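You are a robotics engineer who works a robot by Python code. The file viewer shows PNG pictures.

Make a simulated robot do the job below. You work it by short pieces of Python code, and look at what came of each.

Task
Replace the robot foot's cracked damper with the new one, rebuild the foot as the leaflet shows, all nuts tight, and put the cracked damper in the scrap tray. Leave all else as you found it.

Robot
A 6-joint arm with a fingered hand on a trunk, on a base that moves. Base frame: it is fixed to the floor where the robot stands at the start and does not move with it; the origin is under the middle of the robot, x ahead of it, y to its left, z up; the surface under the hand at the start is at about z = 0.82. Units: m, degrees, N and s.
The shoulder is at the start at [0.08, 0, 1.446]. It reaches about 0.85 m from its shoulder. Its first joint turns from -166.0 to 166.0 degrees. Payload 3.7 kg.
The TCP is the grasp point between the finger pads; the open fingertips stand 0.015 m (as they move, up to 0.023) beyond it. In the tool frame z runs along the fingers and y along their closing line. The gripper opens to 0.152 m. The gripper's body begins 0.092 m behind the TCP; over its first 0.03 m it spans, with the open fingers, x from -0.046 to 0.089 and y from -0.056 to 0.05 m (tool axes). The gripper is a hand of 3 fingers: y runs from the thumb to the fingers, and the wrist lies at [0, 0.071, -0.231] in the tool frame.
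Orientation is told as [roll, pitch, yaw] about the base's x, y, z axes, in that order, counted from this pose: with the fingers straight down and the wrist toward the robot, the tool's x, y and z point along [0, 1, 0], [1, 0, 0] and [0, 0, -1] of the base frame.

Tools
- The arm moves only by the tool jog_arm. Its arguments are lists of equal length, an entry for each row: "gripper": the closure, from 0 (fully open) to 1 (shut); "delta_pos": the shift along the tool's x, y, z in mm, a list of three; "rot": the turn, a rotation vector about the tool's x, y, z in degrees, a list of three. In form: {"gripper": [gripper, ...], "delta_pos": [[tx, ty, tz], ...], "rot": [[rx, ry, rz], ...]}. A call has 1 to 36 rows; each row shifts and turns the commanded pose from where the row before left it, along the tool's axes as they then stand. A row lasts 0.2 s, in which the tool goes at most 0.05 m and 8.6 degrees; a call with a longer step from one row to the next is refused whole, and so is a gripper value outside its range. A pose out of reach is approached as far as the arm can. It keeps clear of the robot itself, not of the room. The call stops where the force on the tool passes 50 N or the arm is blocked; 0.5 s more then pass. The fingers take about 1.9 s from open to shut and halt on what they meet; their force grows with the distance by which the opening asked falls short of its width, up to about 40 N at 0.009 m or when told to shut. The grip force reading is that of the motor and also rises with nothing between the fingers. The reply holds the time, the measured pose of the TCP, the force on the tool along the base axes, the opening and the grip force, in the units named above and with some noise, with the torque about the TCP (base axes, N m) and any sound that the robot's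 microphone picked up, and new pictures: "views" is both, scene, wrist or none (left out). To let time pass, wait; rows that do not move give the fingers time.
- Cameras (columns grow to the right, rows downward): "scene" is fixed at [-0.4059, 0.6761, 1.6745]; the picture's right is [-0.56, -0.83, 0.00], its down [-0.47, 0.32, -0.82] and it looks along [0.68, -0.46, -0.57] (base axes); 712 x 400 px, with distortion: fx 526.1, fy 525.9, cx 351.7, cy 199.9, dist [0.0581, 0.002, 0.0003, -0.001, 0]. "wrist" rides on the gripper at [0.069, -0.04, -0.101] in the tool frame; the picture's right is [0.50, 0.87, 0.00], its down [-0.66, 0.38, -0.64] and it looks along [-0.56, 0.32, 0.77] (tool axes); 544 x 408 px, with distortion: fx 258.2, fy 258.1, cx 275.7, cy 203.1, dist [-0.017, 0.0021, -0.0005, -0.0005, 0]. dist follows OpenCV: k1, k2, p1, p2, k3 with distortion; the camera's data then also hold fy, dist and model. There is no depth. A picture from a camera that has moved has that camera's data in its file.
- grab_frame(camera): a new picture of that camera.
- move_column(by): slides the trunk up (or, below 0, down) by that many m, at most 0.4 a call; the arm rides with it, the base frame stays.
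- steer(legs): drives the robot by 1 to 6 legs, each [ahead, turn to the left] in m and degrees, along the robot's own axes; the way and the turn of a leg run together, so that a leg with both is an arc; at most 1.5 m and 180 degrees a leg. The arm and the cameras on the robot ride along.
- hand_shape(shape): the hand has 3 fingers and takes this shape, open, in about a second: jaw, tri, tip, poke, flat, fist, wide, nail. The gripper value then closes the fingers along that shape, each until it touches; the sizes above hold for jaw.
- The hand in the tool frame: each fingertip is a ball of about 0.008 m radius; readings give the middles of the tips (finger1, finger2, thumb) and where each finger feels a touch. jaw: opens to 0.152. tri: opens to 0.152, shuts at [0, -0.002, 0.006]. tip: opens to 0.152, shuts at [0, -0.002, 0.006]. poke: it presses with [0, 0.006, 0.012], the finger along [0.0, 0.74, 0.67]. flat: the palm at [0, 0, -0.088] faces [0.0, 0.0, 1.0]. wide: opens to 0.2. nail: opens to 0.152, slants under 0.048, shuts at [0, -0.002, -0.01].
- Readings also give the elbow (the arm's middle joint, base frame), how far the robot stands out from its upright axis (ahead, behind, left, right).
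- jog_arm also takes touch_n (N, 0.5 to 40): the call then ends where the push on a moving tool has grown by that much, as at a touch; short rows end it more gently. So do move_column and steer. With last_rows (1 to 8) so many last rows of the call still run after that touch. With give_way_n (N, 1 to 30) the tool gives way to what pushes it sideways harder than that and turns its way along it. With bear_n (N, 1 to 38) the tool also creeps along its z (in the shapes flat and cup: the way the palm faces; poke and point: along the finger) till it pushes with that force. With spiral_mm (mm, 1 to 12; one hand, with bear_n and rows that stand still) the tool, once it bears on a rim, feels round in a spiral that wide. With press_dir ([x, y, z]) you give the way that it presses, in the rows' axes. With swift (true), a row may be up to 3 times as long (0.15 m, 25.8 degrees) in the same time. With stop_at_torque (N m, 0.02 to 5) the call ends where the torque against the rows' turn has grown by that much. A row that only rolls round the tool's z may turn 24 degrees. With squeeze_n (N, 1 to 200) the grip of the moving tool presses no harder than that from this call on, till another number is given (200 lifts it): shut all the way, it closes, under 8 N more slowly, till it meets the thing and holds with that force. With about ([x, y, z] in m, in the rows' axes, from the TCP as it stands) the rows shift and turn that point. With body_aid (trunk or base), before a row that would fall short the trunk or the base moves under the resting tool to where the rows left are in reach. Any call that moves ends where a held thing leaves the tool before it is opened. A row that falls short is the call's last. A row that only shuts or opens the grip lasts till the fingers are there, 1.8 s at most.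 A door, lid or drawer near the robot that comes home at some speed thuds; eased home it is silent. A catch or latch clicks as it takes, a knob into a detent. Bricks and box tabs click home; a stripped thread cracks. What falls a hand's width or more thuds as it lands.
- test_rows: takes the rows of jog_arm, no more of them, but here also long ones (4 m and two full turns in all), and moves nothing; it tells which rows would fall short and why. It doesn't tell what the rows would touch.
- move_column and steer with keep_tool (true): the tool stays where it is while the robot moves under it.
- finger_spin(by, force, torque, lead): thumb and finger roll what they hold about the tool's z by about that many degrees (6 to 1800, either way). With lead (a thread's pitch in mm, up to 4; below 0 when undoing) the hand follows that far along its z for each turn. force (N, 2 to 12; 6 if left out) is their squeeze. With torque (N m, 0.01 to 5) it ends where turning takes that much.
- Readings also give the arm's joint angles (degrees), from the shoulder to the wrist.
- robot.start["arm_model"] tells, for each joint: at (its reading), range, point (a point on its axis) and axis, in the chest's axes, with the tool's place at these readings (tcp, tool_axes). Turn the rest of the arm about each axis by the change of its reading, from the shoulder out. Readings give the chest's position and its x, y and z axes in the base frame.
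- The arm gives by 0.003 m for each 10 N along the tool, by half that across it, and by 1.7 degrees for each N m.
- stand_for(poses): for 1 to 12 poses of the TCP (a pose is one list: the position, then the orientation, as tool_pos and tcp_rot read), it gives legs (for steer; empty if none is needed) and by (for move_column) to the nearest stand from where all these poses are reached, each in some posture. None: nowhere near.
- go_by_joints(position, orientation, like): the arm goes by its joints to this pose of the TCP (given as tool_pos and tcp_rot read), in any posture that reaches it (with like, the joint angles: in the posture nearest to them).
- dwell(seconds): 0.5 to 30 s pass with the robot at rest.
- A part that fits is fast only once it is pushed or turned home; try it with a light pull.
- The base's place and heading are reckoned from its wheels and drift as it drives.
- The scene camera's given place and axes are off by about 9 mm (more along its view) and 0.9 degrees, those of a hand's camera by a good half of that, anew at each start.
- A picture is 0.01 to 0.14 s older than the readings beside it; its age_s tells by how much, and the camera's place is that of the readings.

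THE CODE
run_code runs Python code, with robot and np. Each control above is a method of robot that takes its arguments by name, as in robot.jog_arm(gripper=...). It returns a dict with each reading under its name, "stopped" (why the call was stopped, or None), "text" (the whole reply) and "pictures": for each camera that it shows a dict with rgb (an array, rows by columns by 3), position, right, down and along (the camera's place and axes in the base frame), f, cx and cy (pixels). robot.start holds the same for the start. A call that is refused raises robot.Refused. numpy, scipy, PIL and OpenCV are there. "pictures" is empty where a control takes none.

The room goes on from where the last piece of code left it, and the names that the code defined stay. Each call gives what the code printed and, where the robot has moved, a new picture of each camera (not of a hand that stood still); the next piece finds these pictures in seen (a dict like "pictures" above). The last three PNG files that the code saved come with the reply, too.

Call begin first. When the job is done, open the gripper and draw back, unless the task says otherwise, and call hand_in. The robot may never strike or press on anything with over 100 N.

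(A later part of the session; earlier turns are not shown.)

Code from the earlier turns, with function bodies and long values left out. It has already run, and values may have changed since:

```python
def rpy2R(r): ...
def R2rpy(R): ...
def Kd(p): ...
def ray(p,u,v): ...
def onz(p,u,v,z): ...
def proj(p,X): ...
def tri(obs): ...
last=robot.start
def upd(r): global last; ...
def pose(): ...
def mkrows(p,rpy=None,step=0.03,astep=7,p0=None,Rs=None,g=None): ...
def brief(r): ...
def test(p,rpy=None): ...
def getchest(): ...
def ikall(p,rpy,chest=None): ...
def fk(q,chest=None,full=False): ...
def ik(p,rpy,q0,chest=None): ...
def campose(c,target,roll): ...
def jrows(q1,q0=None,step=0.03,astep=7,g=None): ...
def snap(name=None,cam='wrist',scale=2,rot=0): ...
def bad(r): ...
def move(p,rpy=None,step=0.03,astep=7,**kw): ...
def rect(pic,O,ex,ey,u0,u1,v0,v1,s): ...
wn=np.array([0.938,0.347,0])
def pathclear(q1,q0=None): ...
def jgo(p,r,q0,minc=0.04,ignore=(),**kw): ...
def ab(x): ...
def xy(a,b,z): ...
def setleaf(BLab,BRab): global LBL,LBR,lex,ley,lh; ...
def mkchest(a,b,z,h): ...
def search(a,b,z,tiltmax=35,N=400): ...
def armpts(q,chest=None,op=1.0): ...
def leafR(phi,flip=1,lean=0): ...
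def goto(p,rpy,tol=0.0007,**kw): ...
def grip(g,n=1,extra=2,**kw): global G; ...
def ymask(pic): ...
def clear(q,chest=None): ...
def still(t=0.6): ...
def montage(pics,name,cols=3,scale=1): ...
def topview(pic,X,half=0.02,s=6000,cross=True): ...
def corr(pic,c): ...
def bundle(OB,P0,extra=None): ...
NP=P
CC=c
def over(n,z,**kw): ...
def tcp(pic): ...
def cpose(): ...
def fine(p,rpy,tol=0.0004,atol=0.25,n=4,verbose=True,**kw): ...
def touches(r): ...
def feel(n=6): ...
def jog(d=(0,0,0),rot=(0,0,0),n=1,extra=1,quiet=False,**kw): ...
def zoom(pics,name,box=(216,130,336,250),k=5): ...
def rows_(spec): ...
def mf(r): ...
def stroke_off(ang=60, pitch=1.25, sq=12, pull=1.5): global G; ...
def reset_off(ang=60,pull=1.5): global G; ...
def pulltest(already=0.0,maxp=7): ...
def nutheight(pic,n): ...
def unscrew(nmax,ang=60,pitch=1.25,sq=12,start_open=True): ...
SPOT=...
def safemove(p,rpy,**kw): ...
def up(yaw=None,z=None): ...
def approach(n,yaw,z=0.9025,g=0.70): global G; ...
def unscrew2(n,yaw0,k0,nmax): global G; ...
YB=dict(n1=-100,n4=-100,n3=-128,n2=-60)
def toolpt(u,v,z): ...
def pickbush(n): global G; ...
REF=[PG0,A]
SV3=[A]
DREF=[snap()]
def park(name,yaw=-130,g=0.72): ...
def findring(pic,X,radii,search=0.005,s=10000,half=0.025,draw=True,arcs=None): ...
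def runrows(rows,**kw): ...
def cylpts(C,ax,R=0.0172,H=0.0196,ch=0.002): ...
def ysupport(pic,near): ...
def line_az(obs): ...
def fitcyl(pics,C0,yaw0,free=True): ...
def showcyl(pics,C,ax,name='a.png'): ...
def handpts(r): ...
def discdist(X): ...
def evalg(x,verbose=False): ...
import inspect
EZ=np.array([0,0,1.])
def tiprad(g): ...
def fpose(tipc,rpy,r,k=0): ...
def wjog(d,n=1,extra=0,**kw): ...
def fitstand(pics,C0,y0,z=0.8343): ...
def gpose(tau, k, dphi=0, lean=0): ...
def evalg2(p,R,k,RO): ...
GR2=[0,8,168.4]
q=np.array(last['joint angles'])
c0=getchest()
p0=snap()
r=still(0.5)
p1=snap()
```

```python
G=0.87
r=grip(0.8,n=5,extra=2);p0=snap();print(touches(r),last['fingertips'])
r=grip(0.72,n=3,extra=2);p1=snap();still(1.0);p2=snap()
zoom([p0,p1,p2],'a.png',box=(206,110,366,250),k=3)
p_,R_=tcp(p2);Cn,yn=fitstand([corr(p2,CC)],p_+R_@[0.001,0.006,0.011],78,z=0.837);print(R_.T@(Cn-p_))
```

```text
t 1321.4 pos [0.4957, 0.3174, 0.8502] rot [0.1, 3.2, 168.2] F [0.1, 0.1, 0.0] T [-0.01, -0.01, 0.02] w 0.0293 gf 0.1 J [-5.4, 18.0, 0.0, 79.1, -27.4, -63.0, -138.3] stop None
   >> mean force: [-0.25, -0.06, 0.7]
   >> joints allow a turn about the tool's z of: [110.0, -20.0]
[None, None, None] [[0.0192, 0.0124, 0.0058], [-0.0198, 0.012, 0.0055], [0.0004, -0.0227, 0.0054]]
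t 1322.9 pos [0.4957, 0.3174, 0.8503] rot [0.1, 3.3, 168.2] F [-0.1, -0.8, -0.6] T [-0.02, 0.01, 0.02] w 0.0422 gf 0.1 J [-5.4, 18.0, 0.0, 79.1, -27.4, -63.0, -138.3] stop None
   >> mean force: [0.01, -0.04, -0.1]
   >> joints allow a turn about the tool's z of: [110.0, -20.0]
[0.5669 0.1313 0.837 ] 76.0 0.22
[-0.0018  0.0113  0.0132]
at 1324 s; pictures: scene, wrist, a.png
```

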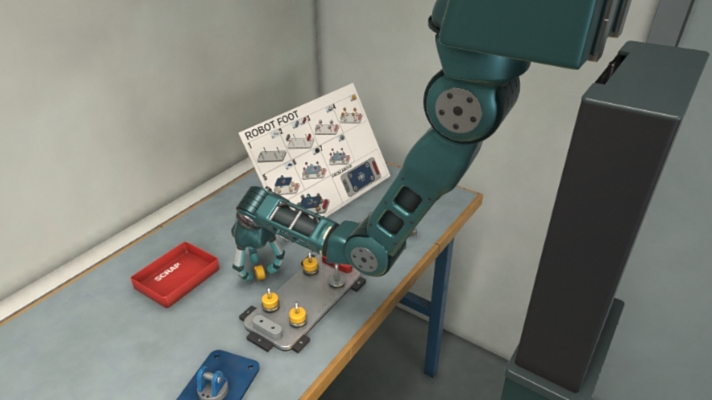

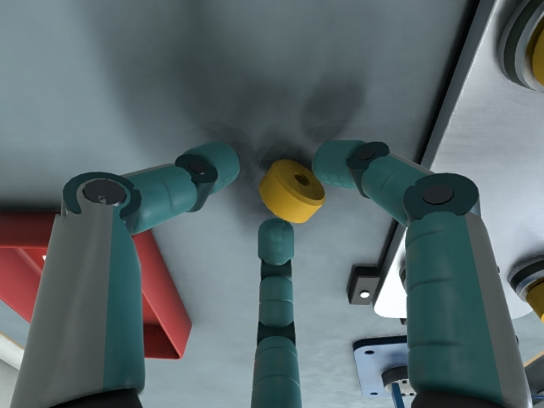

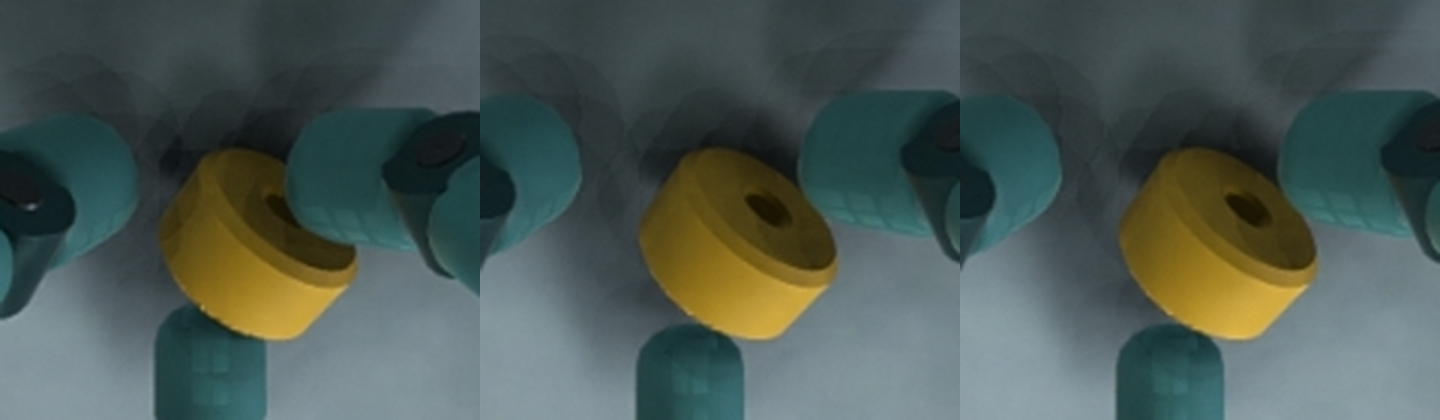

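```python
r=grip(0.6,n=3,extra=2)
C=Cn.copy();AXD=np.array([np.cos(np.radians(yn)),np.sin(np.radians(yn)),0])
t1=np.array(last['fingertips'][0]);rp=[0,3,168.3]
pt=C-AXD*0.021+EZ*0.009-rpy2R(rp)@t1
r=fine(pt,rp,n=2,touch_n=3);p0=snap()
r=wjog(AXD*0.011,n=10,extra=1);p1=snap();print(touches(r))
r=wjog(AXD*0.007,n=7,extra=2);p2=snap();print(touches(r))
zoom([p0,p1,p2],'a.png',box=(196,110,376,290),k=3)
```

```text
t 1325.7 pos [0.4957, 0.3174, 0.8503] rot [0.1, 3.3, 168.2] F [0.0, -0.4, -0.1] T [-0.01, 0.03, 0.02] w 0.0599 gf 0.1 J [-5.4, 18.0, 0.0, 79.1, -27.4, -63.0, -138.3] stop None
   >> mean force: [0.08, -0.22, -0.08]
   >> joints allow a turn about the tool's z of: [110.0, -20.0]
fine 1 err mm [-2.01 -0.88  0.71] [-0.14 -0.2  -0.06] read [ 3.   1.2 -0.7] F [0.1, 1.1, -0.5]
t 1329.8 pos [0.5083, 0.339, 0.8535] rot [0.0, 2.8, 168.2] F [0.9, -0.4, -0.2] T [-0.01, 0.02, -0.04] w 0.0599 gf 0.1 J [-7.2, 22.1, 0.0, 73.5, -28.4, -62.7, -135.8] stop None
   >> joints allow a turn about the tool's z of: [80.0, -20.0]
[None, None, None]
t 1331.7 pos [0.5104, 0.3458, 0.8543] rot [0.0, 2.8, 168.2] F [0.0, 0.3, 0.5] T [0.02, 0.02, 0.02] w 0.0599 gf 0.0 J [-8.0, 22.9, 0.0, 72.1, -28.9, -62.6, -134.7] stop None
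   >> mean force: [-0.02, -0.31, 0.13]
   >> joints allow a turn about the tool's z of: [80.0, -20.0]
[None, None, None]
at 1332 s; pictures: scene, wrist, a.png
```

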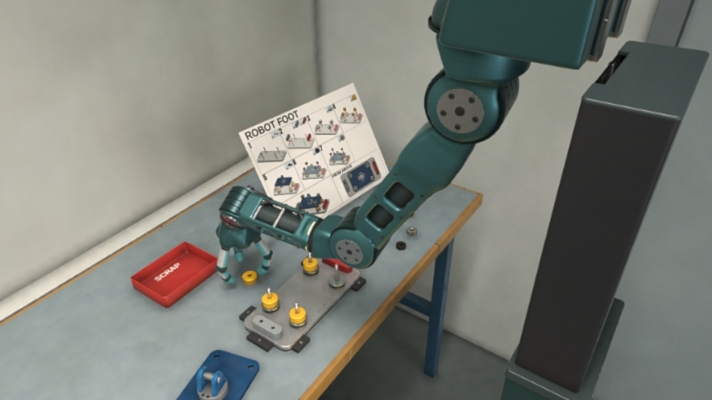

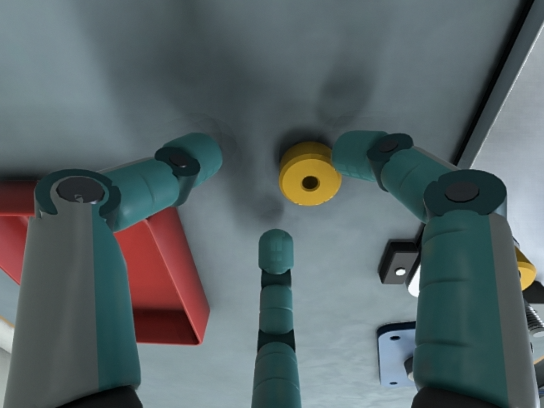

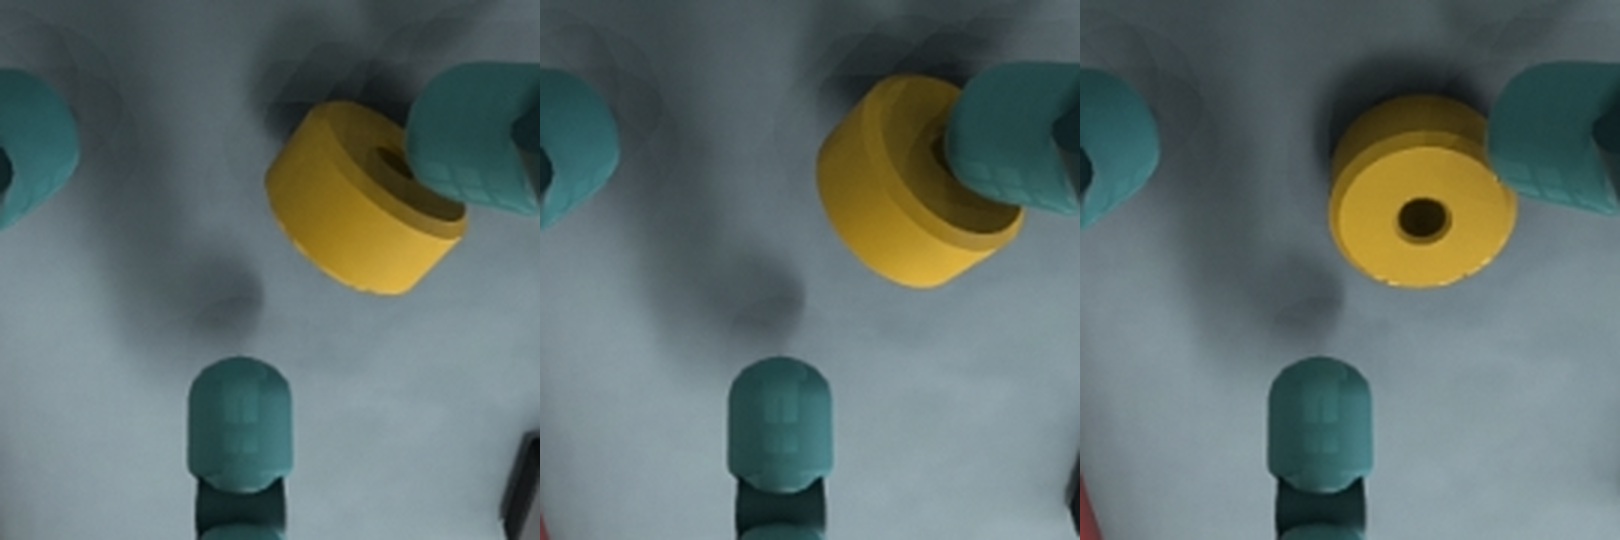

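```python
p_,R_=tcp(p2)
r=wjog([0,0,0.10],n=8,extra=1)
print(NP,YB,SPOT)
for name,ch in (('here',(np.r_[getchest()[0][:2],1.431],getchest()[1])),('work',mkchest(0.028,-0.022,1.431,20.1))):
    print(name)
    for n in ('n1','n2','n3','n4'):
        X=np.r_[NP[n][:2],0.9];out=[];q=np.array([0,20,0,80,-20,-80,130.])
        for y in range(-150,-39,10):
            q,e=ik(X,[0,0,y],q,ch);out.append('%d:%s'%(y,('%d/%d'%(q[5],q[6])) if e<1e-3 else 'x'))
        print(' ',n,' '.join(out))
```

```text
t 1333.7 pos [0.5089, 0.3468, 0.9547] rot [0.0, 2.8, 168.2] F [-0.3, 0.3, 0.2] T [-0.02, 0.0, 0.02] w 0.0599 gf 0.1 J [-8.0, 25.4, 0.0, 90.3, -25.8, -80.9, -144.6] stop None
   >> joints allow a turn about the tool's z of: [70.0, -20.0]
{'n1': array([0.3727, 0.3529, 0.9026]), 'n4': array([0.4196, 0.2225, 0.9022]), 'n2': array([0.3015, 0.328 , 0.9025]), 'n3': array([0.3485, 0.197 , 0.9022])} {'n1': -100, 'n4': -100, 'n3': -128, 'n2': -60} {'n1': (0.47, -0.21), 'n2': (0.41, -0.21), 'n3': (0.35, -0.21), 'n4': (0.47, -0.15), 'b1': (0.41, -0.15), 'b2': (0.35, -0.15), 'b3': (0.47, -0.09), 'b4': (0.41, -0.09), 'old': (0.4, -0.28)}
here
  n1 -150:x -140:-67/167 -130:-69/155 -120:-73/143 -110:-77/133 -100:-83/123 -90:-88/114 -80:-94/106 -70:-100/98 -60:-106/90 -50:-111/81 -40:x
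  n2 -150:x -140:-67/170 -130:-69/157 -120:-73/145 -110:-78/134 -100:-84/124 -90:-90/116 -80:-96/107 -70:-103/100 -60:-109/92 -50:-114/85 -40:x
  n3 -150:-72/149 -140:-76/137 -130:-82/127 -120:-88/118 -110:-94/110 -100:-100/102 -90:-107/95 -80:-112/87 -70:x -60:x -50:x -40:x
  n4 -150:-69/153 -140:-73/142 -130:-78/131 -120:-83/122 -110:-89/113 -100:-95/105 -90:-101/97 -80:-106/88 -70:-112/80 -60:x -50:x -40:x
work
  n1 -150:x -140:x -130:x -120:-64/169 -110:-66/157 -100:-69/145 -90:-74/134 -80:-79/124 -70:-84/114 -60:-89/106 -50:-95/97 -40:-100/89
  n2 -150:x -140:x -130:x -120:x -110:-67/164 -100:-70/152 -90:-74/141 -80:-79/131 -70:-84/121 -60:-90/113 -50:-96/104 -40:-102/96
  n3 -150:x -140:x -130:-68/162 -120:-71/149 -110:-76/138 -100:-82/128 -90:-88/119 -80:-94/111 -70:-100/103 -60:-106/95 -50:-112/88 -40:x
  n4 -150:x -140:-66/171 -130:-68/159 -120:-71/147 -110:-76/136 -100:-81/126 -90:-87/117 -80:-92/108 -70:-98/100 -60:-104/92 -50:-109/84 -40:x
at 1334 s; pictures: scene, wrist
```

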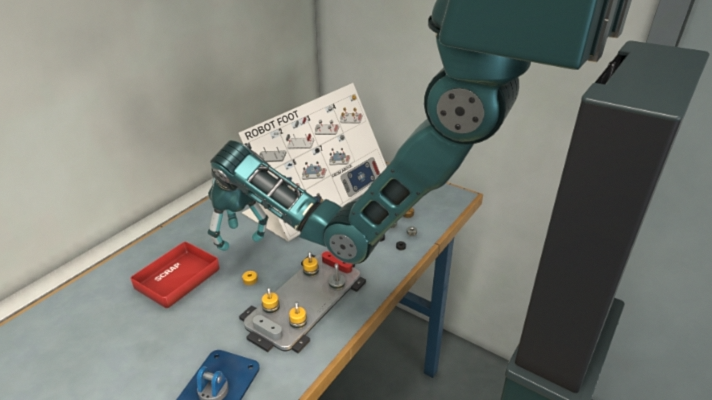

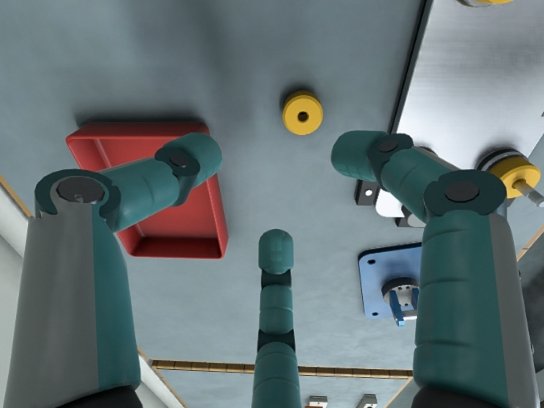

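```python
r=upd(robot.move_column(by=1.431-last['chest position'][2]));brief(r);still(0.5)
tgt=xy(0.44,0.16,1.03)
q,e=ik(tgt,[0,0,-100],[0,20,0,90,-20,-80,130]);print(q.round(),e,pathclear(q))
q0=np.array(last['joint angles'])
for s in np.linspace(0,1,9): print(ab(fk(q0+(q-q0)*s)[0]),clear(q0+(q-q0)*s))
print(len(jrows(q)[0]['gripper']))
```

```text
t 1334.8 pos [0.5101, 0.3462, 0.9923] rot [0.0, 2.8, 168.2] F [0.6, -0.2, 0.2] T [0.02, 0.0, -0.01] w 0.0599 gf 0.0 J [-8.0, 25.4, 0.0, 90.2, -25.8, -80.9, -144.5] stop None
[   6.   10.    0.  125.   39. -111.  136.] 5.453252052186013e-05 {'leaf': 0.132, 'wall': 0.282, 'table': 0.151, 'foot': 0.076}
[0.599  0.1486 0.9925] {'leaf': 0.132, 'wall': 0.323, 'table': 0.155, 'foot': 0.079}
[0.6185 0.2032 1.0066] {'leaf': 0.149, 'wall': 0.333, 'table': 0.16, 'foot': 0.095}
[0.645  0.2248 1.0432] {'leaf': 0.166, 'wall': 0.3, 'table': 0.187, 'foot': 0.11}
[0.6639 0.2098 1.0781] {'leaf': 0.183, 'wall': 0.282, 'table': 0.21, 'foot': 0.121}
[0.663  0.1721 1.0926] {'leaf': 0.158, 'wall': 0.294, 'table': 0.219, 'foot': 0.146}
[0.6363 0.1344 1.0818] {'leaf': 0.132, 'wall': 0.314, 'table': 0.216, 'foot': 0.136}
[0.5849 0.1164 1.0559] {'leaf': 0.154, 'wall': 0.356, 'table': 0.202, 'foot': 0.123}
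[0.5157 0.1263 1.0331] {'leaf': 0.179, 'wall': 0.418, 'table': 0.187, 'foot': 0.077}
[0.4401 0.16   1.03  ] {'leaf': 0.244, 'wall': 0.445, 'table': 0.194, 'foot': 0.084}
47
at 1335 s; pictures: scene, wrist
```

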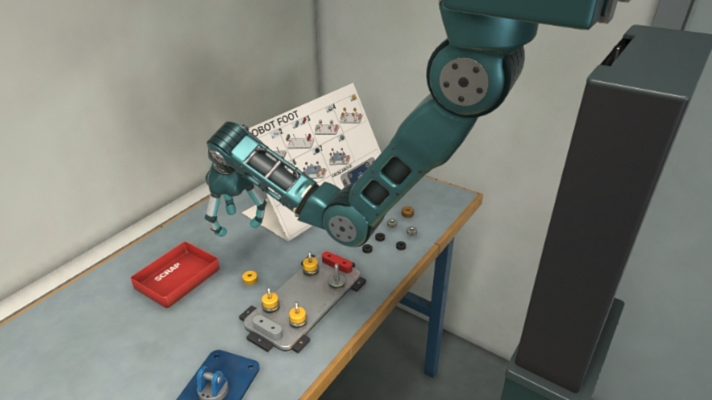

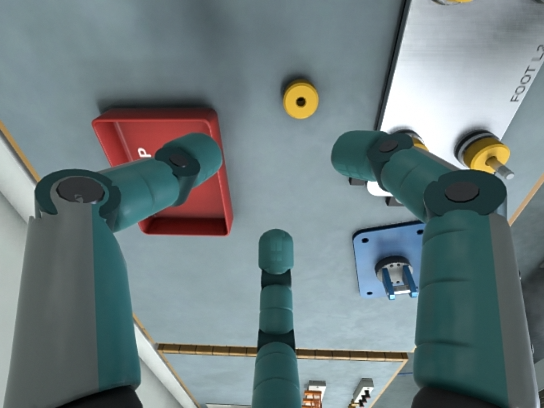

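```python
q,e=ik(xy(0.44,0.2,1.01),[0,0,-110],[0,20,0,90,20,-80,130]);print(q.round(),e,pathclear(q))
q0=np.array(last['joint angles'])
for qq in ((q0+q)/2,q):
    rows,P=jrows(qq);t=robot.test_rows(**rows)['text'];assert 'every row is in reach' in t,t
    r=runrows(rows)
print(ab(np.array(last['tool_pos'])))
h=last['robot x, y, heading'];a0,b0=ab(np.r_[h[:2],0])[:2];print(a0,b0,h)
d=(b0+0.022)/np.sin(np.radians(60))
r=upd(robot.steer(legs=[[0,80.3-h[2]],[-d,0],[0,-60.2]]));brief(r);print(last['robot x, y, heading'],ab(np.r_[last['robot x, y, heading'][:2],0]))
```

```text
[  -3.    6.    0.  125.   29. -100.  145.] 2.6502428859594296e-05 {'leaf': 0.132, 'wall': 0.281, 'table': 0.151, 'foot': 0.057}
t 1340.3 pos [0.5561, 0.4063, 1.0888] rot [4.3, -72.8, 21.5] F [0.2, -0.9, -0.2] T [-0.02, 0.0, -0.02] w 0.0599 gf 0.1 J [-5.5, 15.5, 0.0, 107.6, 1.3, -90.3, 0.3] stop None
   >> joints allow a turn about the tool's z of: [170.0, -170.0]
t 1345.4 pos [0.342, 0.3389, 1.0104] rot [-0.2, -0.1, -109.8] F [0.3, -0.6, -0.2] T [-0.03, -0.01, 0.02] w 0.0599 gf 0.1 J [-2.4, 6.2, 0.0, 125.0, 29.3, -100.7, 145.2] stop None
   >> joints allow a turn about the tool's z of: [30.0, -30.0]
[0.4384 0.1992 1.0104]
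0.021308599999999997 0.1411954 [-0.029, 0.1398, 19.5]
t 1352.3 pos [0.3072, 0.1628, 1.0098] rot [-0.1, -0.1, -109.0] F [-0.7, -1.2, -0.6] T [0.01, -0.01, -0.01] w 0.0599 gf 0.0 J [-2.5, 6.1, 0.0, 125.1, 29.3, -100.6, 145.2] stop None
[-0.0562, -0.0431, 20.3] [-0.0677 -0.0209  0.    ]
at 1352 s; pictures: scene, wrist
```

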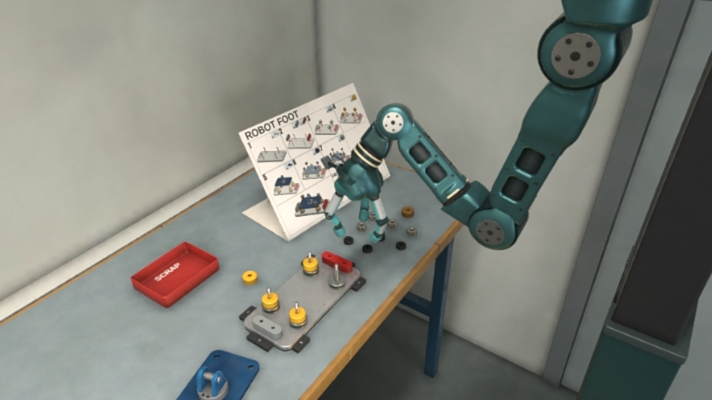

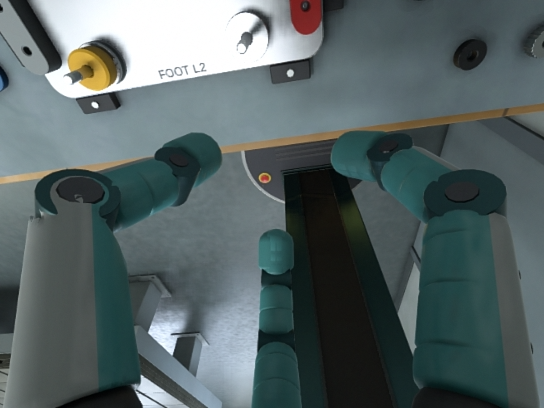

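```python
r=upd(robot.steer(legs=[[0.092,0]]));brief(r);still(2.0)
print(last['robot x, y, heading'],ab(np.r_[last['robot x, y, heading'][:2],0]),last['chest position'])
r=upd(robot.hand_shape(shape='tip'));G=0.0
G=0.6
views=[]
for (a,b,z) in ((0.47,0.14,0.99),(0.45,0.05,0.96),(0.45,0.2,0.96)):
    safemove(xy(a,b,z),[0,0,-100],quiet=True);still(0.6);views.append(snap())
montage(views,'a.png',3)
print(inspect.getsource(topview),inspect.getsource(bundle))
print(type(DREF),type(SV3),type(REF),len(REF))
```

```text
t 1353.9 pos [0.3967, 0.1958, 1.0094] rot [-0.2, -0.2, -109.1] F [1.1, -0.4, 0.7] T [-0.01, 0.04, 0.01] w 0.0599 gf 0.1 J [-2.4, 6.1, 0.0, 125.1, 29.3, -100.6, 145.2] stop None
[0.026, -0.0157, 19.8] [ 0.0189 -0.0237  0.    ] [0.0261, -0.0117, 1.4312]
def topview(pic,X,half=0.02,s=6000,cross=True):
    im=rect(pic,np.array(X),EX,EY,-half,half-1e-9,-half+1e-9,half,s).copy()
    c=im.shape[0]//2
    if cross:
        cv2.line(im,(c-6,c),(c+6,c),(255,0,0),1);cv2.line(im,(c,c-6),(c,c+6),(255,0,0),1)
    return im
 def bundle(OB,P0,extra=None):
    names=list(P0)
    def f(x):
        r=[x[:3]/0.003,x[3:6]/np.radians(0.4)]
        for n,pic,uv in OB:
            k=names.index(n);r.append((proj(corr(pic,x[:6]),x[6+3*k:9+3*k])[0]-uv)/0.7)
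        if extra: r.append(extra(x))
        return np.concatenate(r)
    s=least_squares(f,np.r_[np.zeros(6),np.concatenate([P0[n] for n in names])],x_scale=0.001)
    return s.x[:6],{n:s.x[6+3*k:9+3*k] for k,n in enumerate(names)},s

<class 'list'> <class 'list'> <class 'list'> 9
at 1363 s; pictures: scene, wrist, a.png
```

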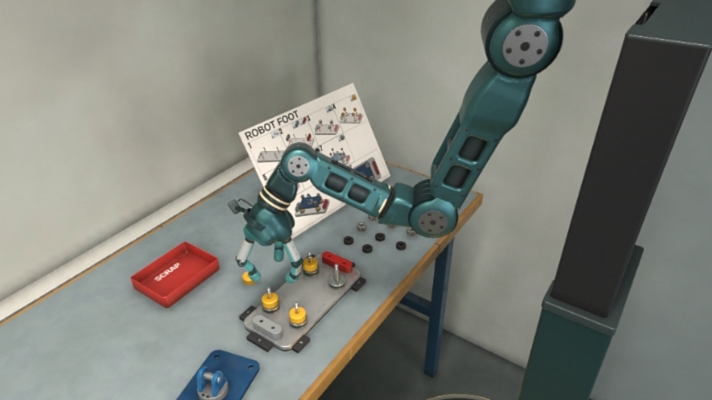

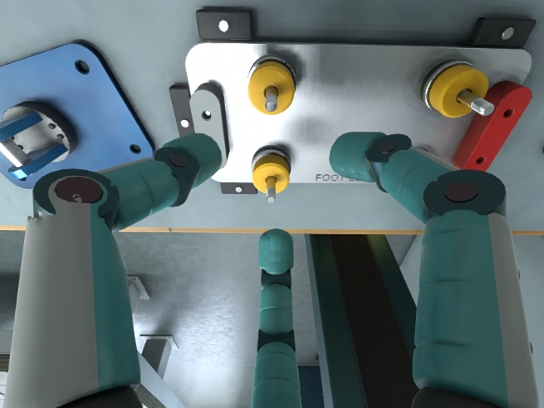

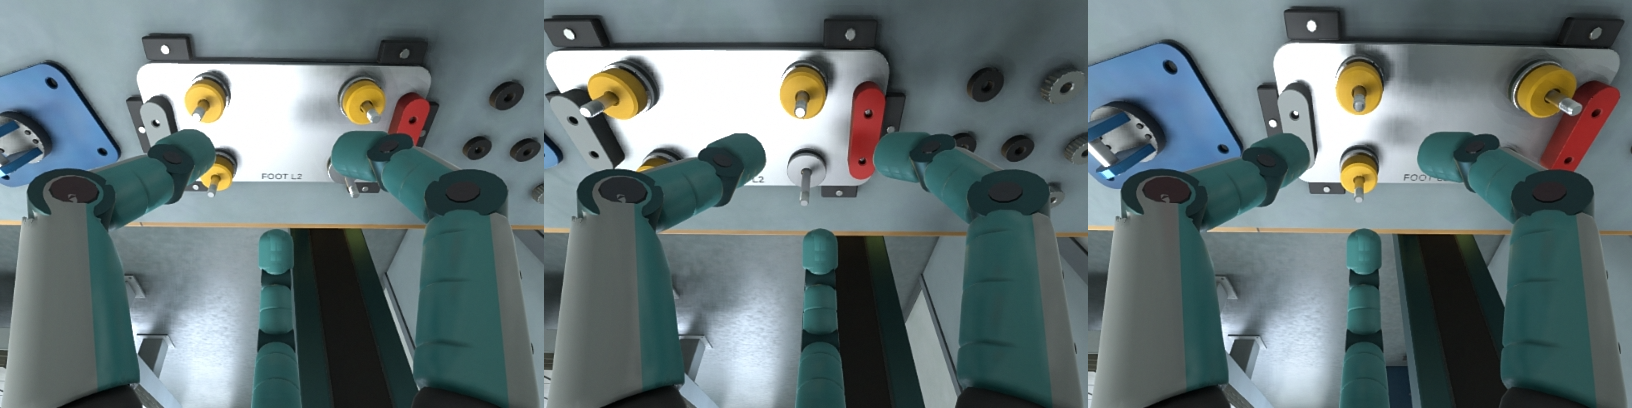

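```python
ims=[];M={}
for n,vi,z,rad in (('n1',0,0.868,(0.015,)),('n1',2,0.868,(0.015,)),('n2',2,0.868,(0.015,)),('n4',0,0.868,(0.015,)),('n4',1,0.868,(0.015,)),('n4',2,0.868,(0.015,)),('n1',1,0.868,(0.015,)),('n3',1,0.849,(0.0175,))):
    X,im=findring(corr(views[vi],CC),np.r_[NP[n][:2],z],rad,search=0.012,half=0.032,s=6000)
    print(n,vi,X,(X[:2]-NP[n][:2])*1000);ims.append(im);M.setdefault(n,[]).append(X)
montage(ims,'a.png',4)
```

```text
n1 0 [0.3788 0.3516 0.868 ] [ 6.0833 -1.3333]
n1 2 [0.3786 0.3563 0.868 ] [5.8333 3.4167]
n2 2 [0.3117 0.3299 0.868 ] [10.25    1.9167]
n4 0 [0.4235 0.2335 0.868 ] [ 3.8333 10.9167]
n4 1 [0.4248 0.2222 0.868 ] [ 5.1667 -0.3333]
n4 2 [0.4166 0.2349 0.868 ] [-3.     12.3333]
n1 1 [0.3706 0.3529 0.868 ] [-2.1667  0.    ]
n3 1 [0.354  0.1969 0.849 ] [ 5.5    -0.0833]
at 1363 s; pictures: a.png
```

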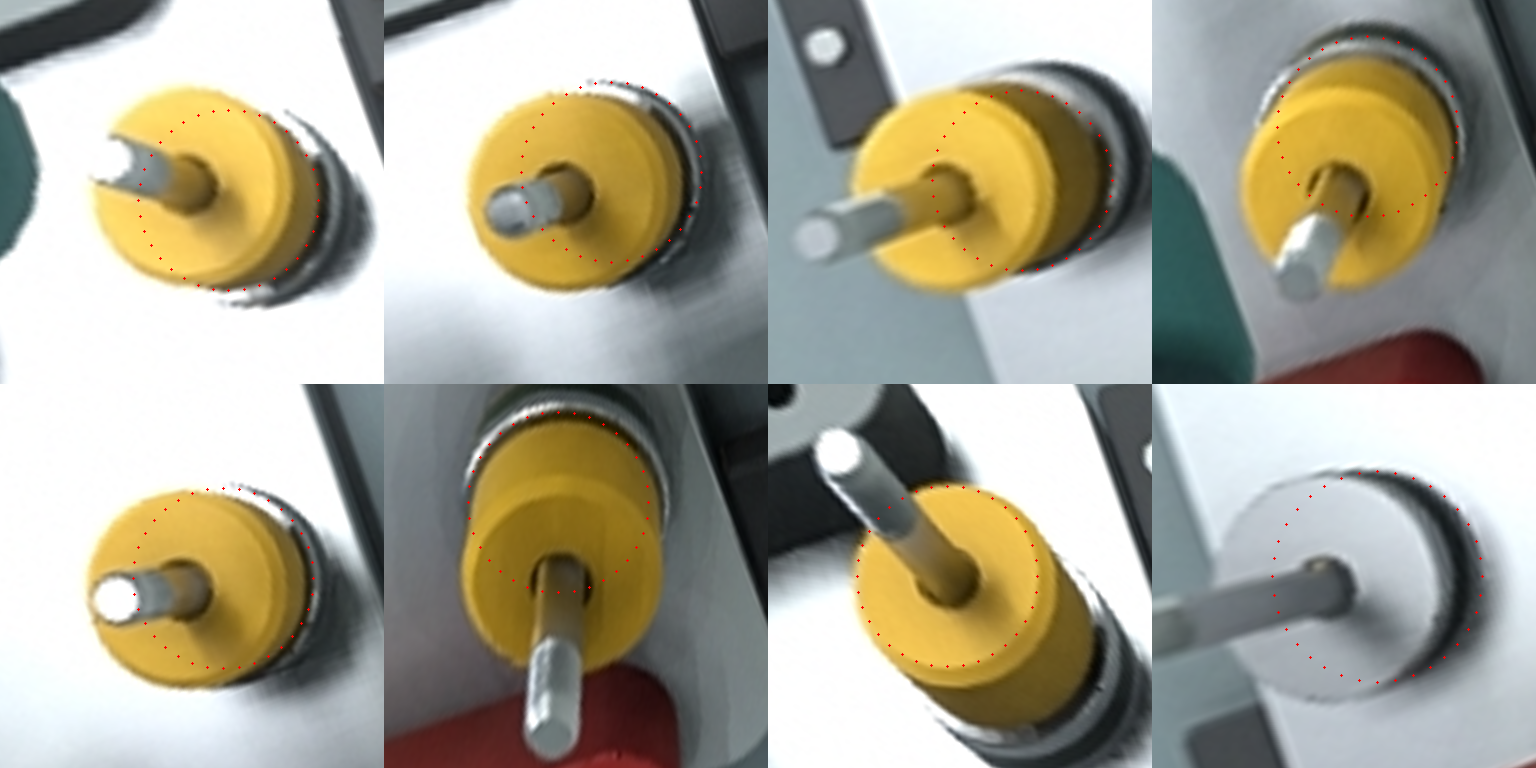

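```python
DR=np.array([-0.0018,-0.0006,0])
NP0={k:v.copy() for k,v in NP.items()}
for k in NP: NP[k]=NP0[k]+DR
G=0.6
XD=xy(0.581,0.153,0.838)
safemove(np.r_[XD[:2],0.95],[0,0,-70],quiet=True);still(0.5);pa=snap()
X,im0=findring(corr(pa,CC),XD,(0.0052,0.015),search=0.014,half=0.035,s=6000);print(ab(X))
safemove(np.r_[X[:2],0.885],[0,0,-70],quiet=True);still(0.5);pb=snap()
X,im1=findring(corr(pb,CC),X,(0.0052,0.015),search=0.005,half=0.035,s=6000);print(ab(X),X)
montage([im0,im1],'a.png',2)
```

```text
[0.5783 0.1528 0.838 ]
[0.5785 0.153  0.838 ] [0.4894 0.3441 0.838 ]
at 1366 s; pictures: scene, wrist, a.png
```

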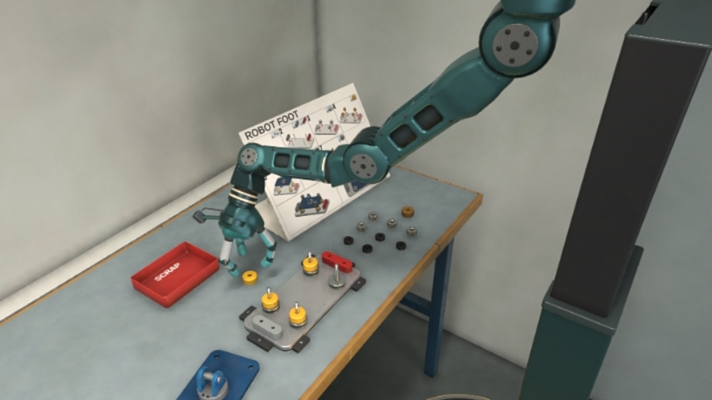

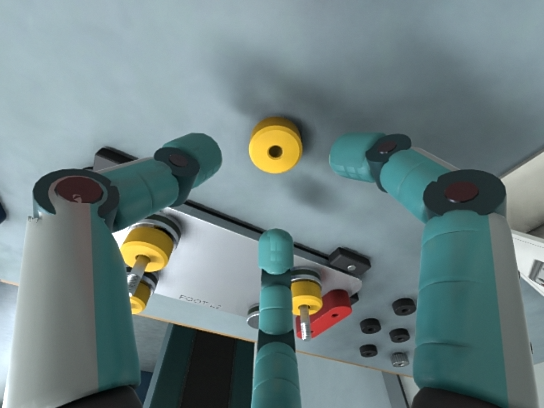

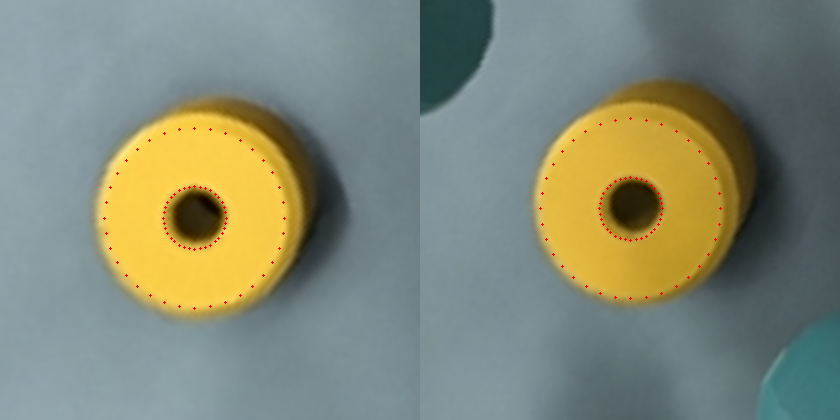

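```python
XD=X.copy();Y=[0,0,-70];G=0.66
fine(np.r_[XD[:2],0.848],Y,n=2,touch_n=4)
pp,R=cpose();rows=mkrows(np.r_[XD[:2],0.833],Y,0.001,p0=pp,Rs=R);r=runrows(rows,quiet=True,touch_n=2.5);print(r['tool_pos'],r['stopped'],touches(r))
pp,R=cpose();print('off',(XD-pp)*1000)
p0=snap()
r=wjog([0,0,0.0007],n=1,extra=1)
r=grip(1.0,2,4,squeeze_n=7);p1=snap();print(last['fingertips'])
r=grip(1.0,1,2,squeeze_n=14);print(last['fingertips'])
r=wjog([0,0,0.008],n=6,extra=1);p2=snap();print(last['fingertips'])
r=still(4);p3=snap();print(touches(r),last['fingertips'],r['width'],r['grasp_force'])
zoom([p1,p2,p3],'a.png',box=(216,130,336,250),k=4)
```

```text
fine 1 err mm [2.38 1.11 1.52] [-0.04  0.05  0.38] read [-0.4  1.  -0.8] F [-0.4, -0.5, 0.5]
t 1372.8 pos [0.4872, 0.3438, 0.8362] rot [0.1, -0.1, -70.3] F [-0.3, -0.5, 1.1] T [0.01, -0.01, 0.03] w 0.0519 gf 0.1 J [-12.5, 45.7, 0.0, 16.9, 45.6, -61.4, 80.4] stop stopped in row 17: the force on the tool changed by as much as was asked; the commanded pose now lies on the row's line, as far along as the tool got
   >> touch: [[0.0291, 0.0173, 0.0149], -, -]
   >> joints allow a turn about the tool's z of: [60.0, 0.0]
   >> stopped in row 17: the force on the tool changed by as much as was asked; the commanded pose now lies on the row's line, as far along as the tool got
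[0.4872, 0.3438, 0.8362] stopped in row 17: the force on the tool changed by as much as was asked; the commanded pose now lies on the row's line, as far along as the tool got [[0.0291, 0.0173, 0.0149], None, None]
off [2.9516 1.8784 1.4559]
t 1373.3 pos [0.4881, 0.3429, 0.8364] rot [0.1, -0.1, -70.3] F [0.6, -0.9, 0.1] T [0.0, 0.0, 0.04] w 0.0519 gf 0.0 J [-12.3, 45.7, 0.0, 17.1, 45.5, -61.7, 80.5] stop None
   >> joints allow a turn about the tool's z of: [60.0, 0.0]
t 1375.4 pos [0.4879, 0.3429, 0.8364] rot [0.1, 0.0, -70.3] F [-0.1, -0.4, -1.0] T [-0.02, 0.02, -0.01] w 0.0309 gf 6.9 J [-12.3, 45.7, 0.0, 17.1, 45.5, -61.7, 80.5] stop None
   >> mean force: [0.13, 0.14, 0.0]
   >> touch: [[0.0144, 0.0083, 0.0059], [-0.0139, 0.008, 0.0065], [0.0006, -0.0167, 0.0055]]
   >> joints allow a turn about the tool's z of: [60.0, 0.0]
[[0.0192, 0.0105, 0.0066], [-0.0182, 0.0106, 0.0058], [0.0004, -0.0223, 0.0059]]
t 1376.2 pos [0.4879, 0.3429, 0.8364] rot [0.1, 0.0, -70.3] F [-0.5, -0.6, 0.2] T [0.0, -0.02, -0.01] w 0.0308 gf 14.0 J [-12.3, 45.7, 0.0, 17.1, 45.5, -61.7, 80.5] stop None
   >> mean force: [-0.05, 0.27, 0.19]
   >> touch: [[0.0138, 0.0077, 0.006], [-0.0136, 0.0083, 0.0054], [-0.0008, -0.0167, 0.0048]]
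   >> joints allow a turn about the tool's z of: [60.0, 0.0]
[[0.0192, 0.0105, 0.0066], [-0.0181, 0.0113, 0.0047], [0.0004, -0.0223, 0.0059]]
t 1377.7 pos [0.4868, 0.3432, 0.844] rot [0.1, 0.0, -70.3] F [-0.2, 0.0, 0.2] T [-0.01, -0.02, -0.03] w 0.0308 gf 13.6 J [-12.5, 41.4, 0.0, 28.4, 43.2, -66.5, 85.9] stop None
   >> touch: [[0.0139, 0.0086, 0.0059], [-0.0136, 0.0076, 0.0044], [-0.0004, -0.0172, 0.0052]]
   >> joints allow a turn about the tool's z of: [60.0, 0.0]
[[0.0192, 0.0105, 0.0066], [-0.0181, 0.0113, 0.0047], [0.0004, -0.0223, 0.0059]]
[[0.0145, 0.0078, 0.006], [-0.0137, 0.0083, 0.0053], [-0.0006, -0.0169, 0.0049]] [[0.019, 0.0105, 0.0047], [-0.0181, 0.0113, 0.0047], [0.0004, -0.0223, 0.0059]] 0.0308 14.2
at 1382 s; pictures: scene, wrist, a.png
```

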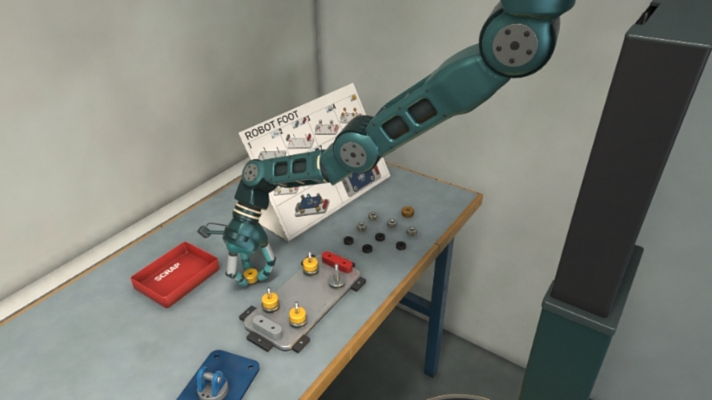

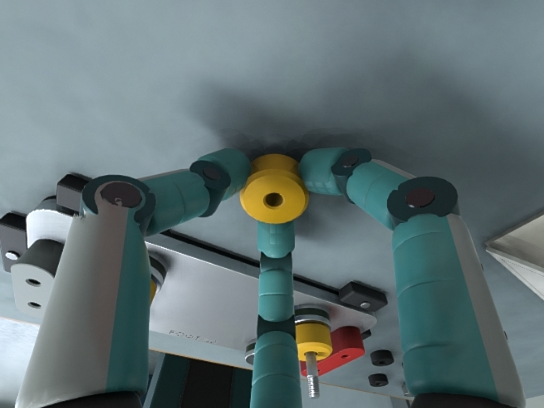

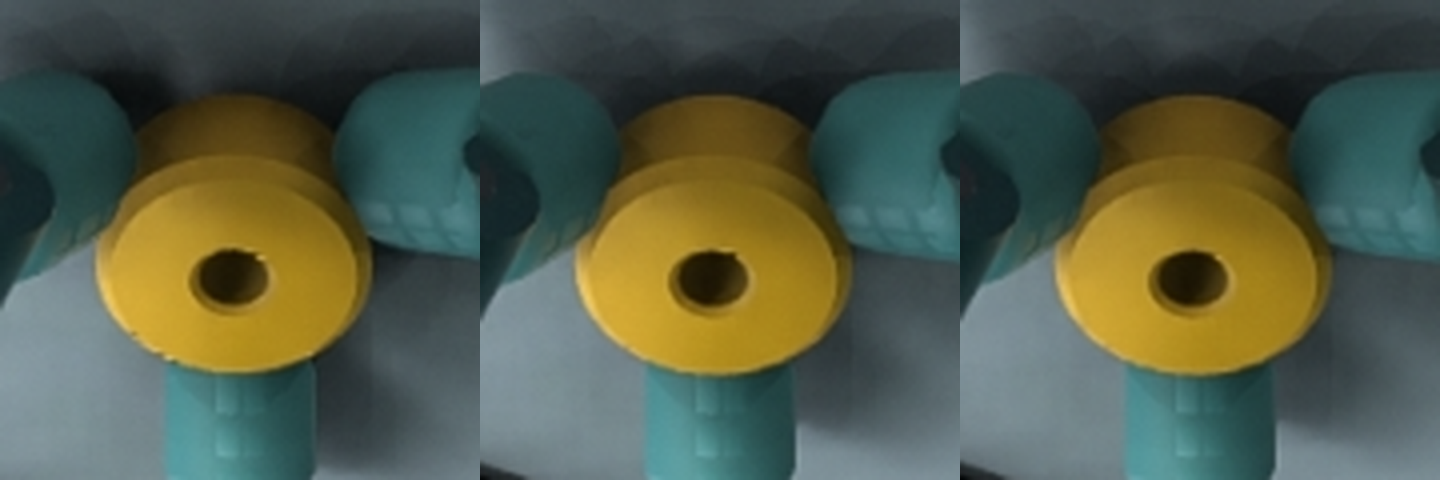

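```python
r=safemove(xy(0.565,0.15,0.93),Y,step=0.008);print(touches(r))
r=safemove(xy(0.42,0.10,0.93),Y,step=0.01);print(touches(r))
r=safemove(np.r_[NP['n3'][:2],0.925],Y,step=0.008);still(0.6)
pa=snap()
print([type(x) for x in DREF],[type(x) for x in SV3])
for p in DREF+SV3:
    if isinstance(p,dict): print(tcp(p)[0],R2rpy(tcp(p)[1]).round(1))
print(tcp(pa)[0])
zoom([p for p in DREF+SV3 if isinstance(p,dict)]+[pa],'a.png',box=(206,90,346,250),k=3)
```

```text
t 1384.4 pos [0.4788, 0.3351, 0.9305] rot [0.1, 0.1, -69.7] F [0.7, -0.4, -0.1] T [-0.03, -0.02, 0.01] w 0.031 gf 14.2 J [-12.2, 32.1, 0.0, 65.6, 39.1, -88.2, 104.1] stop None
   >> touch: [[0.0143, 0.0082, 0.0064], [-0.014, 0.008, 0.0049], [0.0003, -0.0167, 0.0046]]
   >> joints allow a turn about the tool's z of: [60.0, -60.0]
[[0.0143, 0.0082, 0.0064], [-0.014, 0.008, 0.0049], [0.0003, -0.0167, 0.0046]]
t 1388.1 pos [0.3579, 0.2413, 0.9321] rot [-0.1, 0.0, -69.7] F [0.1, -0.4, -0.7] T [0.01, -0.04, -0.03] w 0.0303 gf 14.0 J [-9.7, 5.7, 0.0, 106.7, 40.2, -101.3, 111.7] stop None
   >> touch: [[0.0136, 0.0081, 0.0063], [-0.0144, 0.0085, 0.0046], [0.0003, -0.0173, 0.005]]
   >> joints allow a turn about the tool's z of: [60.0, -20.0]
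[[0.0136, 0.0081, 0.0063], [-0.0144, 0.0085, 0.0046], [0.0003, -0.0173, 0.005]]
t 1389.8 pos [0.3471, 0.1937, 0.9239] rot [-0.1, -0.2, -70.2] F [-0.1, -1.4, 0.1] T [-0.01, 0.06, 0.02] w 0.0303 gf 14.0 J [-2.9, 0.4, 0.0, 111.5, 41.5, -104.7, 106.8] stop None
   >> touch: [[0.0142, 0.0073, 0.0064], [-0.0133, 0.0085, 0.0048], [-0.0001, -0.0168, 0.0056]]
   >> joints allow a turn about the tool's z of: [60.0, -10.0]
[<class 'dict'>, <class 'dict'>, <class 'dict'>, <class 'dict'>, <class 'dict'>, <class 'dict'>] [<class 'dict'>, <class 'dict'>, <class 'dict'>]
[0.3493 0.1973 0.8676] [  0.2  -0.3 -69.9]
[0.3495 0.1975 0.8867] [ -0.2   0.2 -69.9]
[0.3495 0.1981 0.8945] [ -0.1   0.2 -70. ]
[0.3501 0.1983 0.9029] [ -0.3   0.1 -69.9]
[0.3498 0.1974 0.911 ] [ -0.2   0.1 -70. ]
[0.35   0.1966 0.9195] [ -0.2   0.1 -69.9]
[0.3475 0.1972 0.9192] [ -0.5  -0.1 -70.1]
[0.3477 0.1961 0.886 ] [  0.1  -0.3 -70. ]
[0.3495 0.1975 0.8677] [  0.2  -0.3 -69.9]
[0.3477 0.1962 0.925 ]
at 1390 s; pictures: scene, wrist, a.png
```

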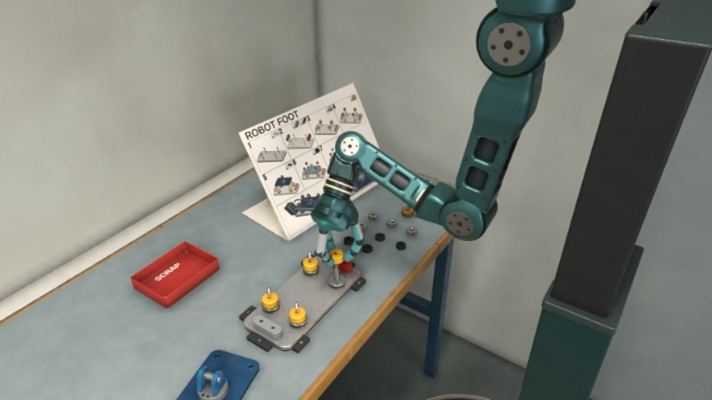

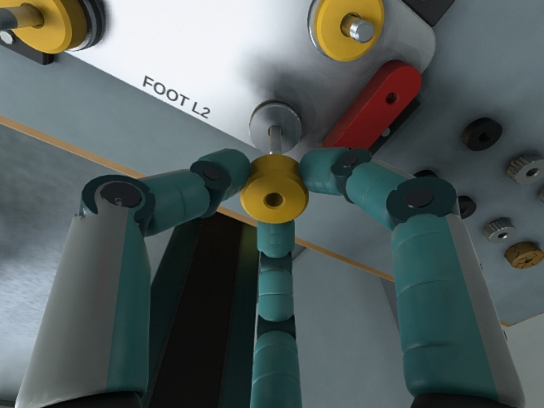

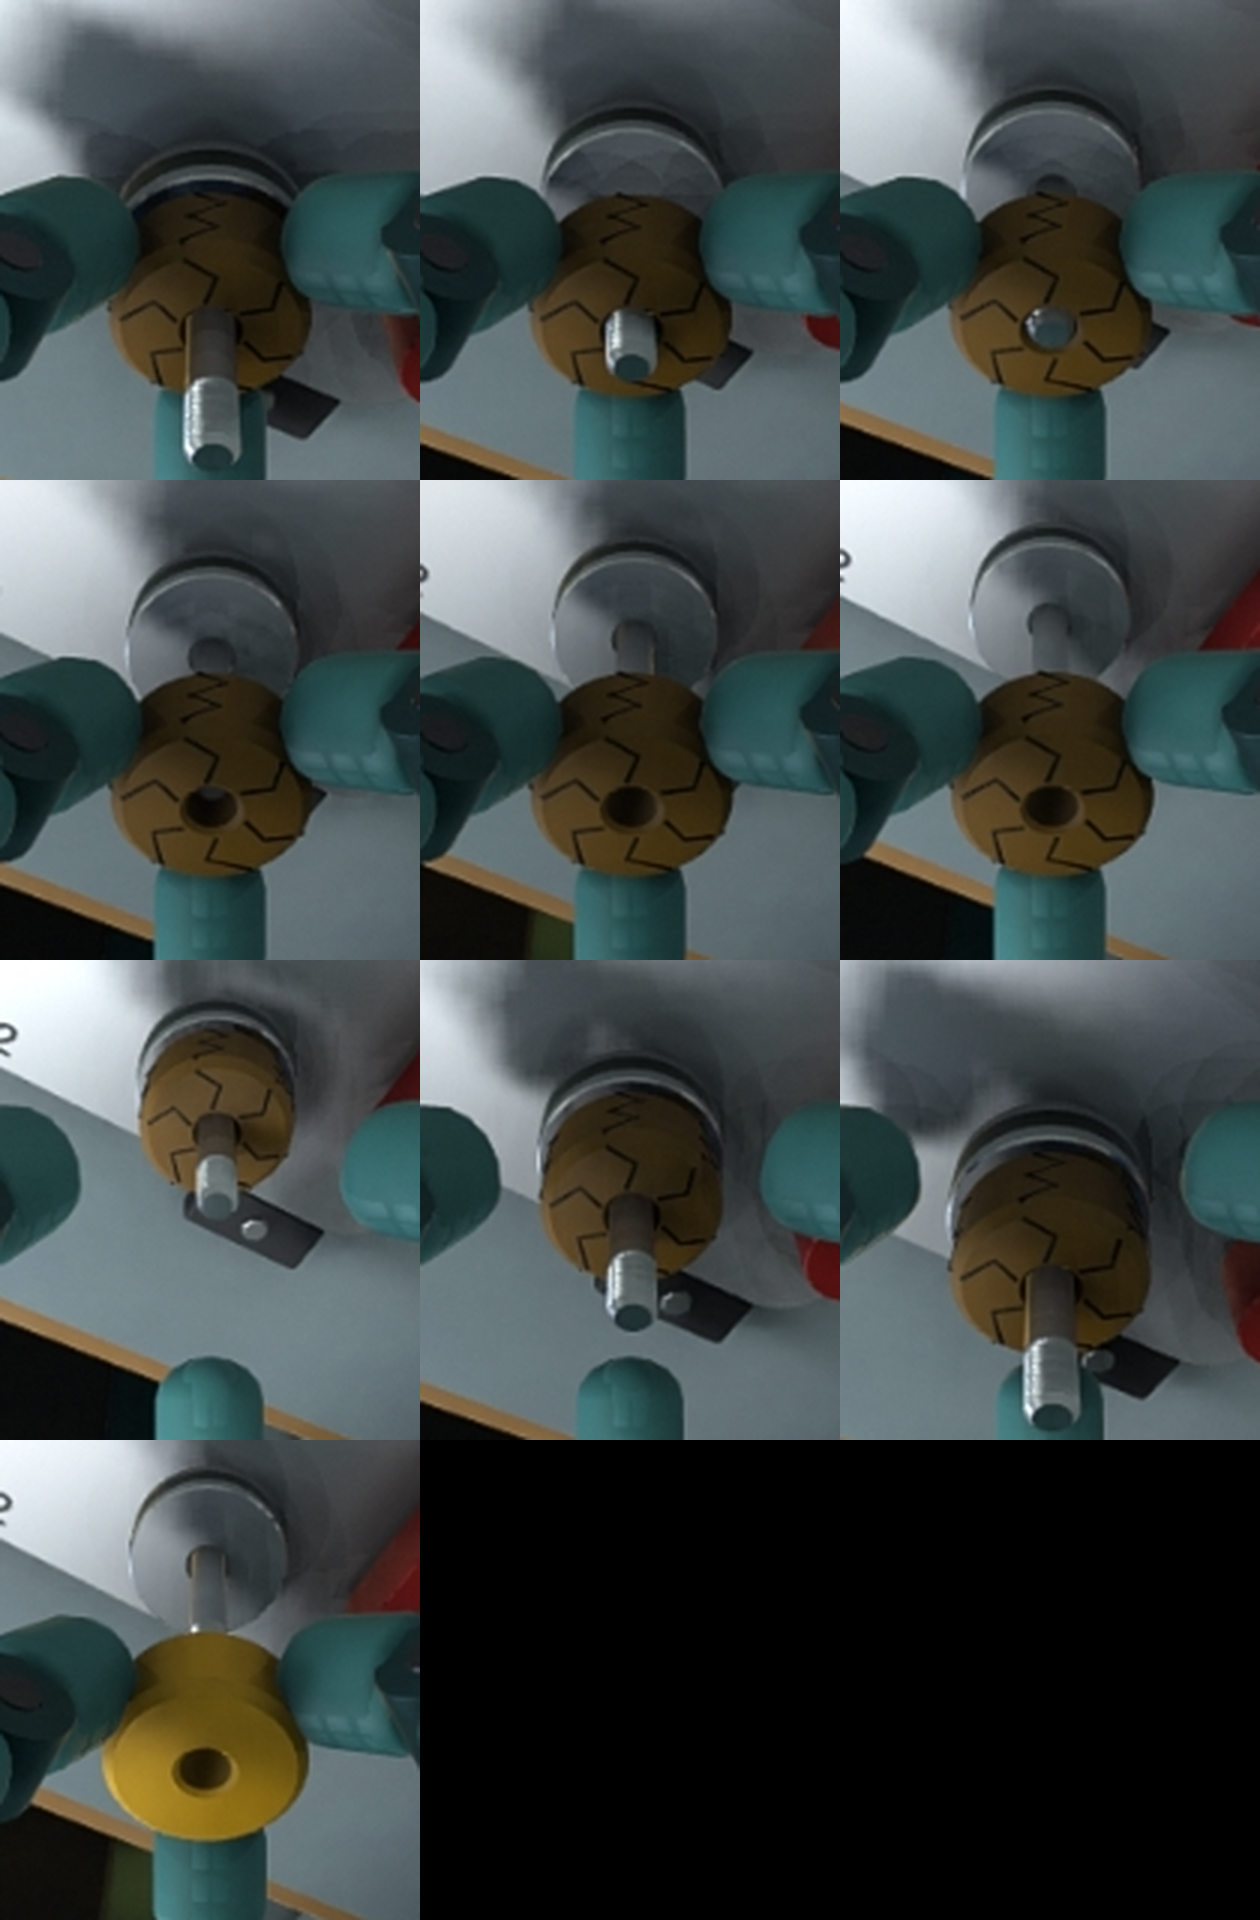

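```python
def seatoff(p,X0):
    X,im=findring(corr(p,CC),X0,(0.0047,0.0192),search=0.004,half=0.028,s=7000);return X,X-tcp(p)[0],im
ims=[]
for p in DREF[3:]+[pa]:
    X,o,im=seatoff(p,np.r_[NP['n3'][:2],0.849]);print(X,(o*1000).round(1));ims.append(im)
pp,R=tcp(pa)
Xh,im=findring(corr(pa,CC),pp+R@[0,0,-0.002],(0.0052,0.015),search=0.003,half=0.028,s=7000);print('hole in hand',((Xh-pp)*1000).round(1));ims.append(im)
pp,R=tcp(DREF[4])
Xh0,im=findring(corr(DREF[4],CC),pp+R@[0,0,-0.001],(0.0052,0.015),search=0.003,half=0.028,s=7000);print('old hole in hand',((Xh0-pp)*1000).round(1));ims.append(im)
montage(ims,'a.png',3)
```

```text
[0.348  0.1961 0.849 ] [ -2.2  -2.2 -53.9]
[0.3487 0.1953 0.849 ] [ -1.1  -2.1 -62. ]
[0.3478 0.1952 0.849 ] [ -2.2  -1.4 -70.5]
[0.3465 0.1962 0.849 ] [ -1.2   0.  -76. ]
hole in hand [-2.3 -0.9  2. ]
old hole in hand [-1.4 -2.2  1. ]
at 1390 s; pictures: a.png
```

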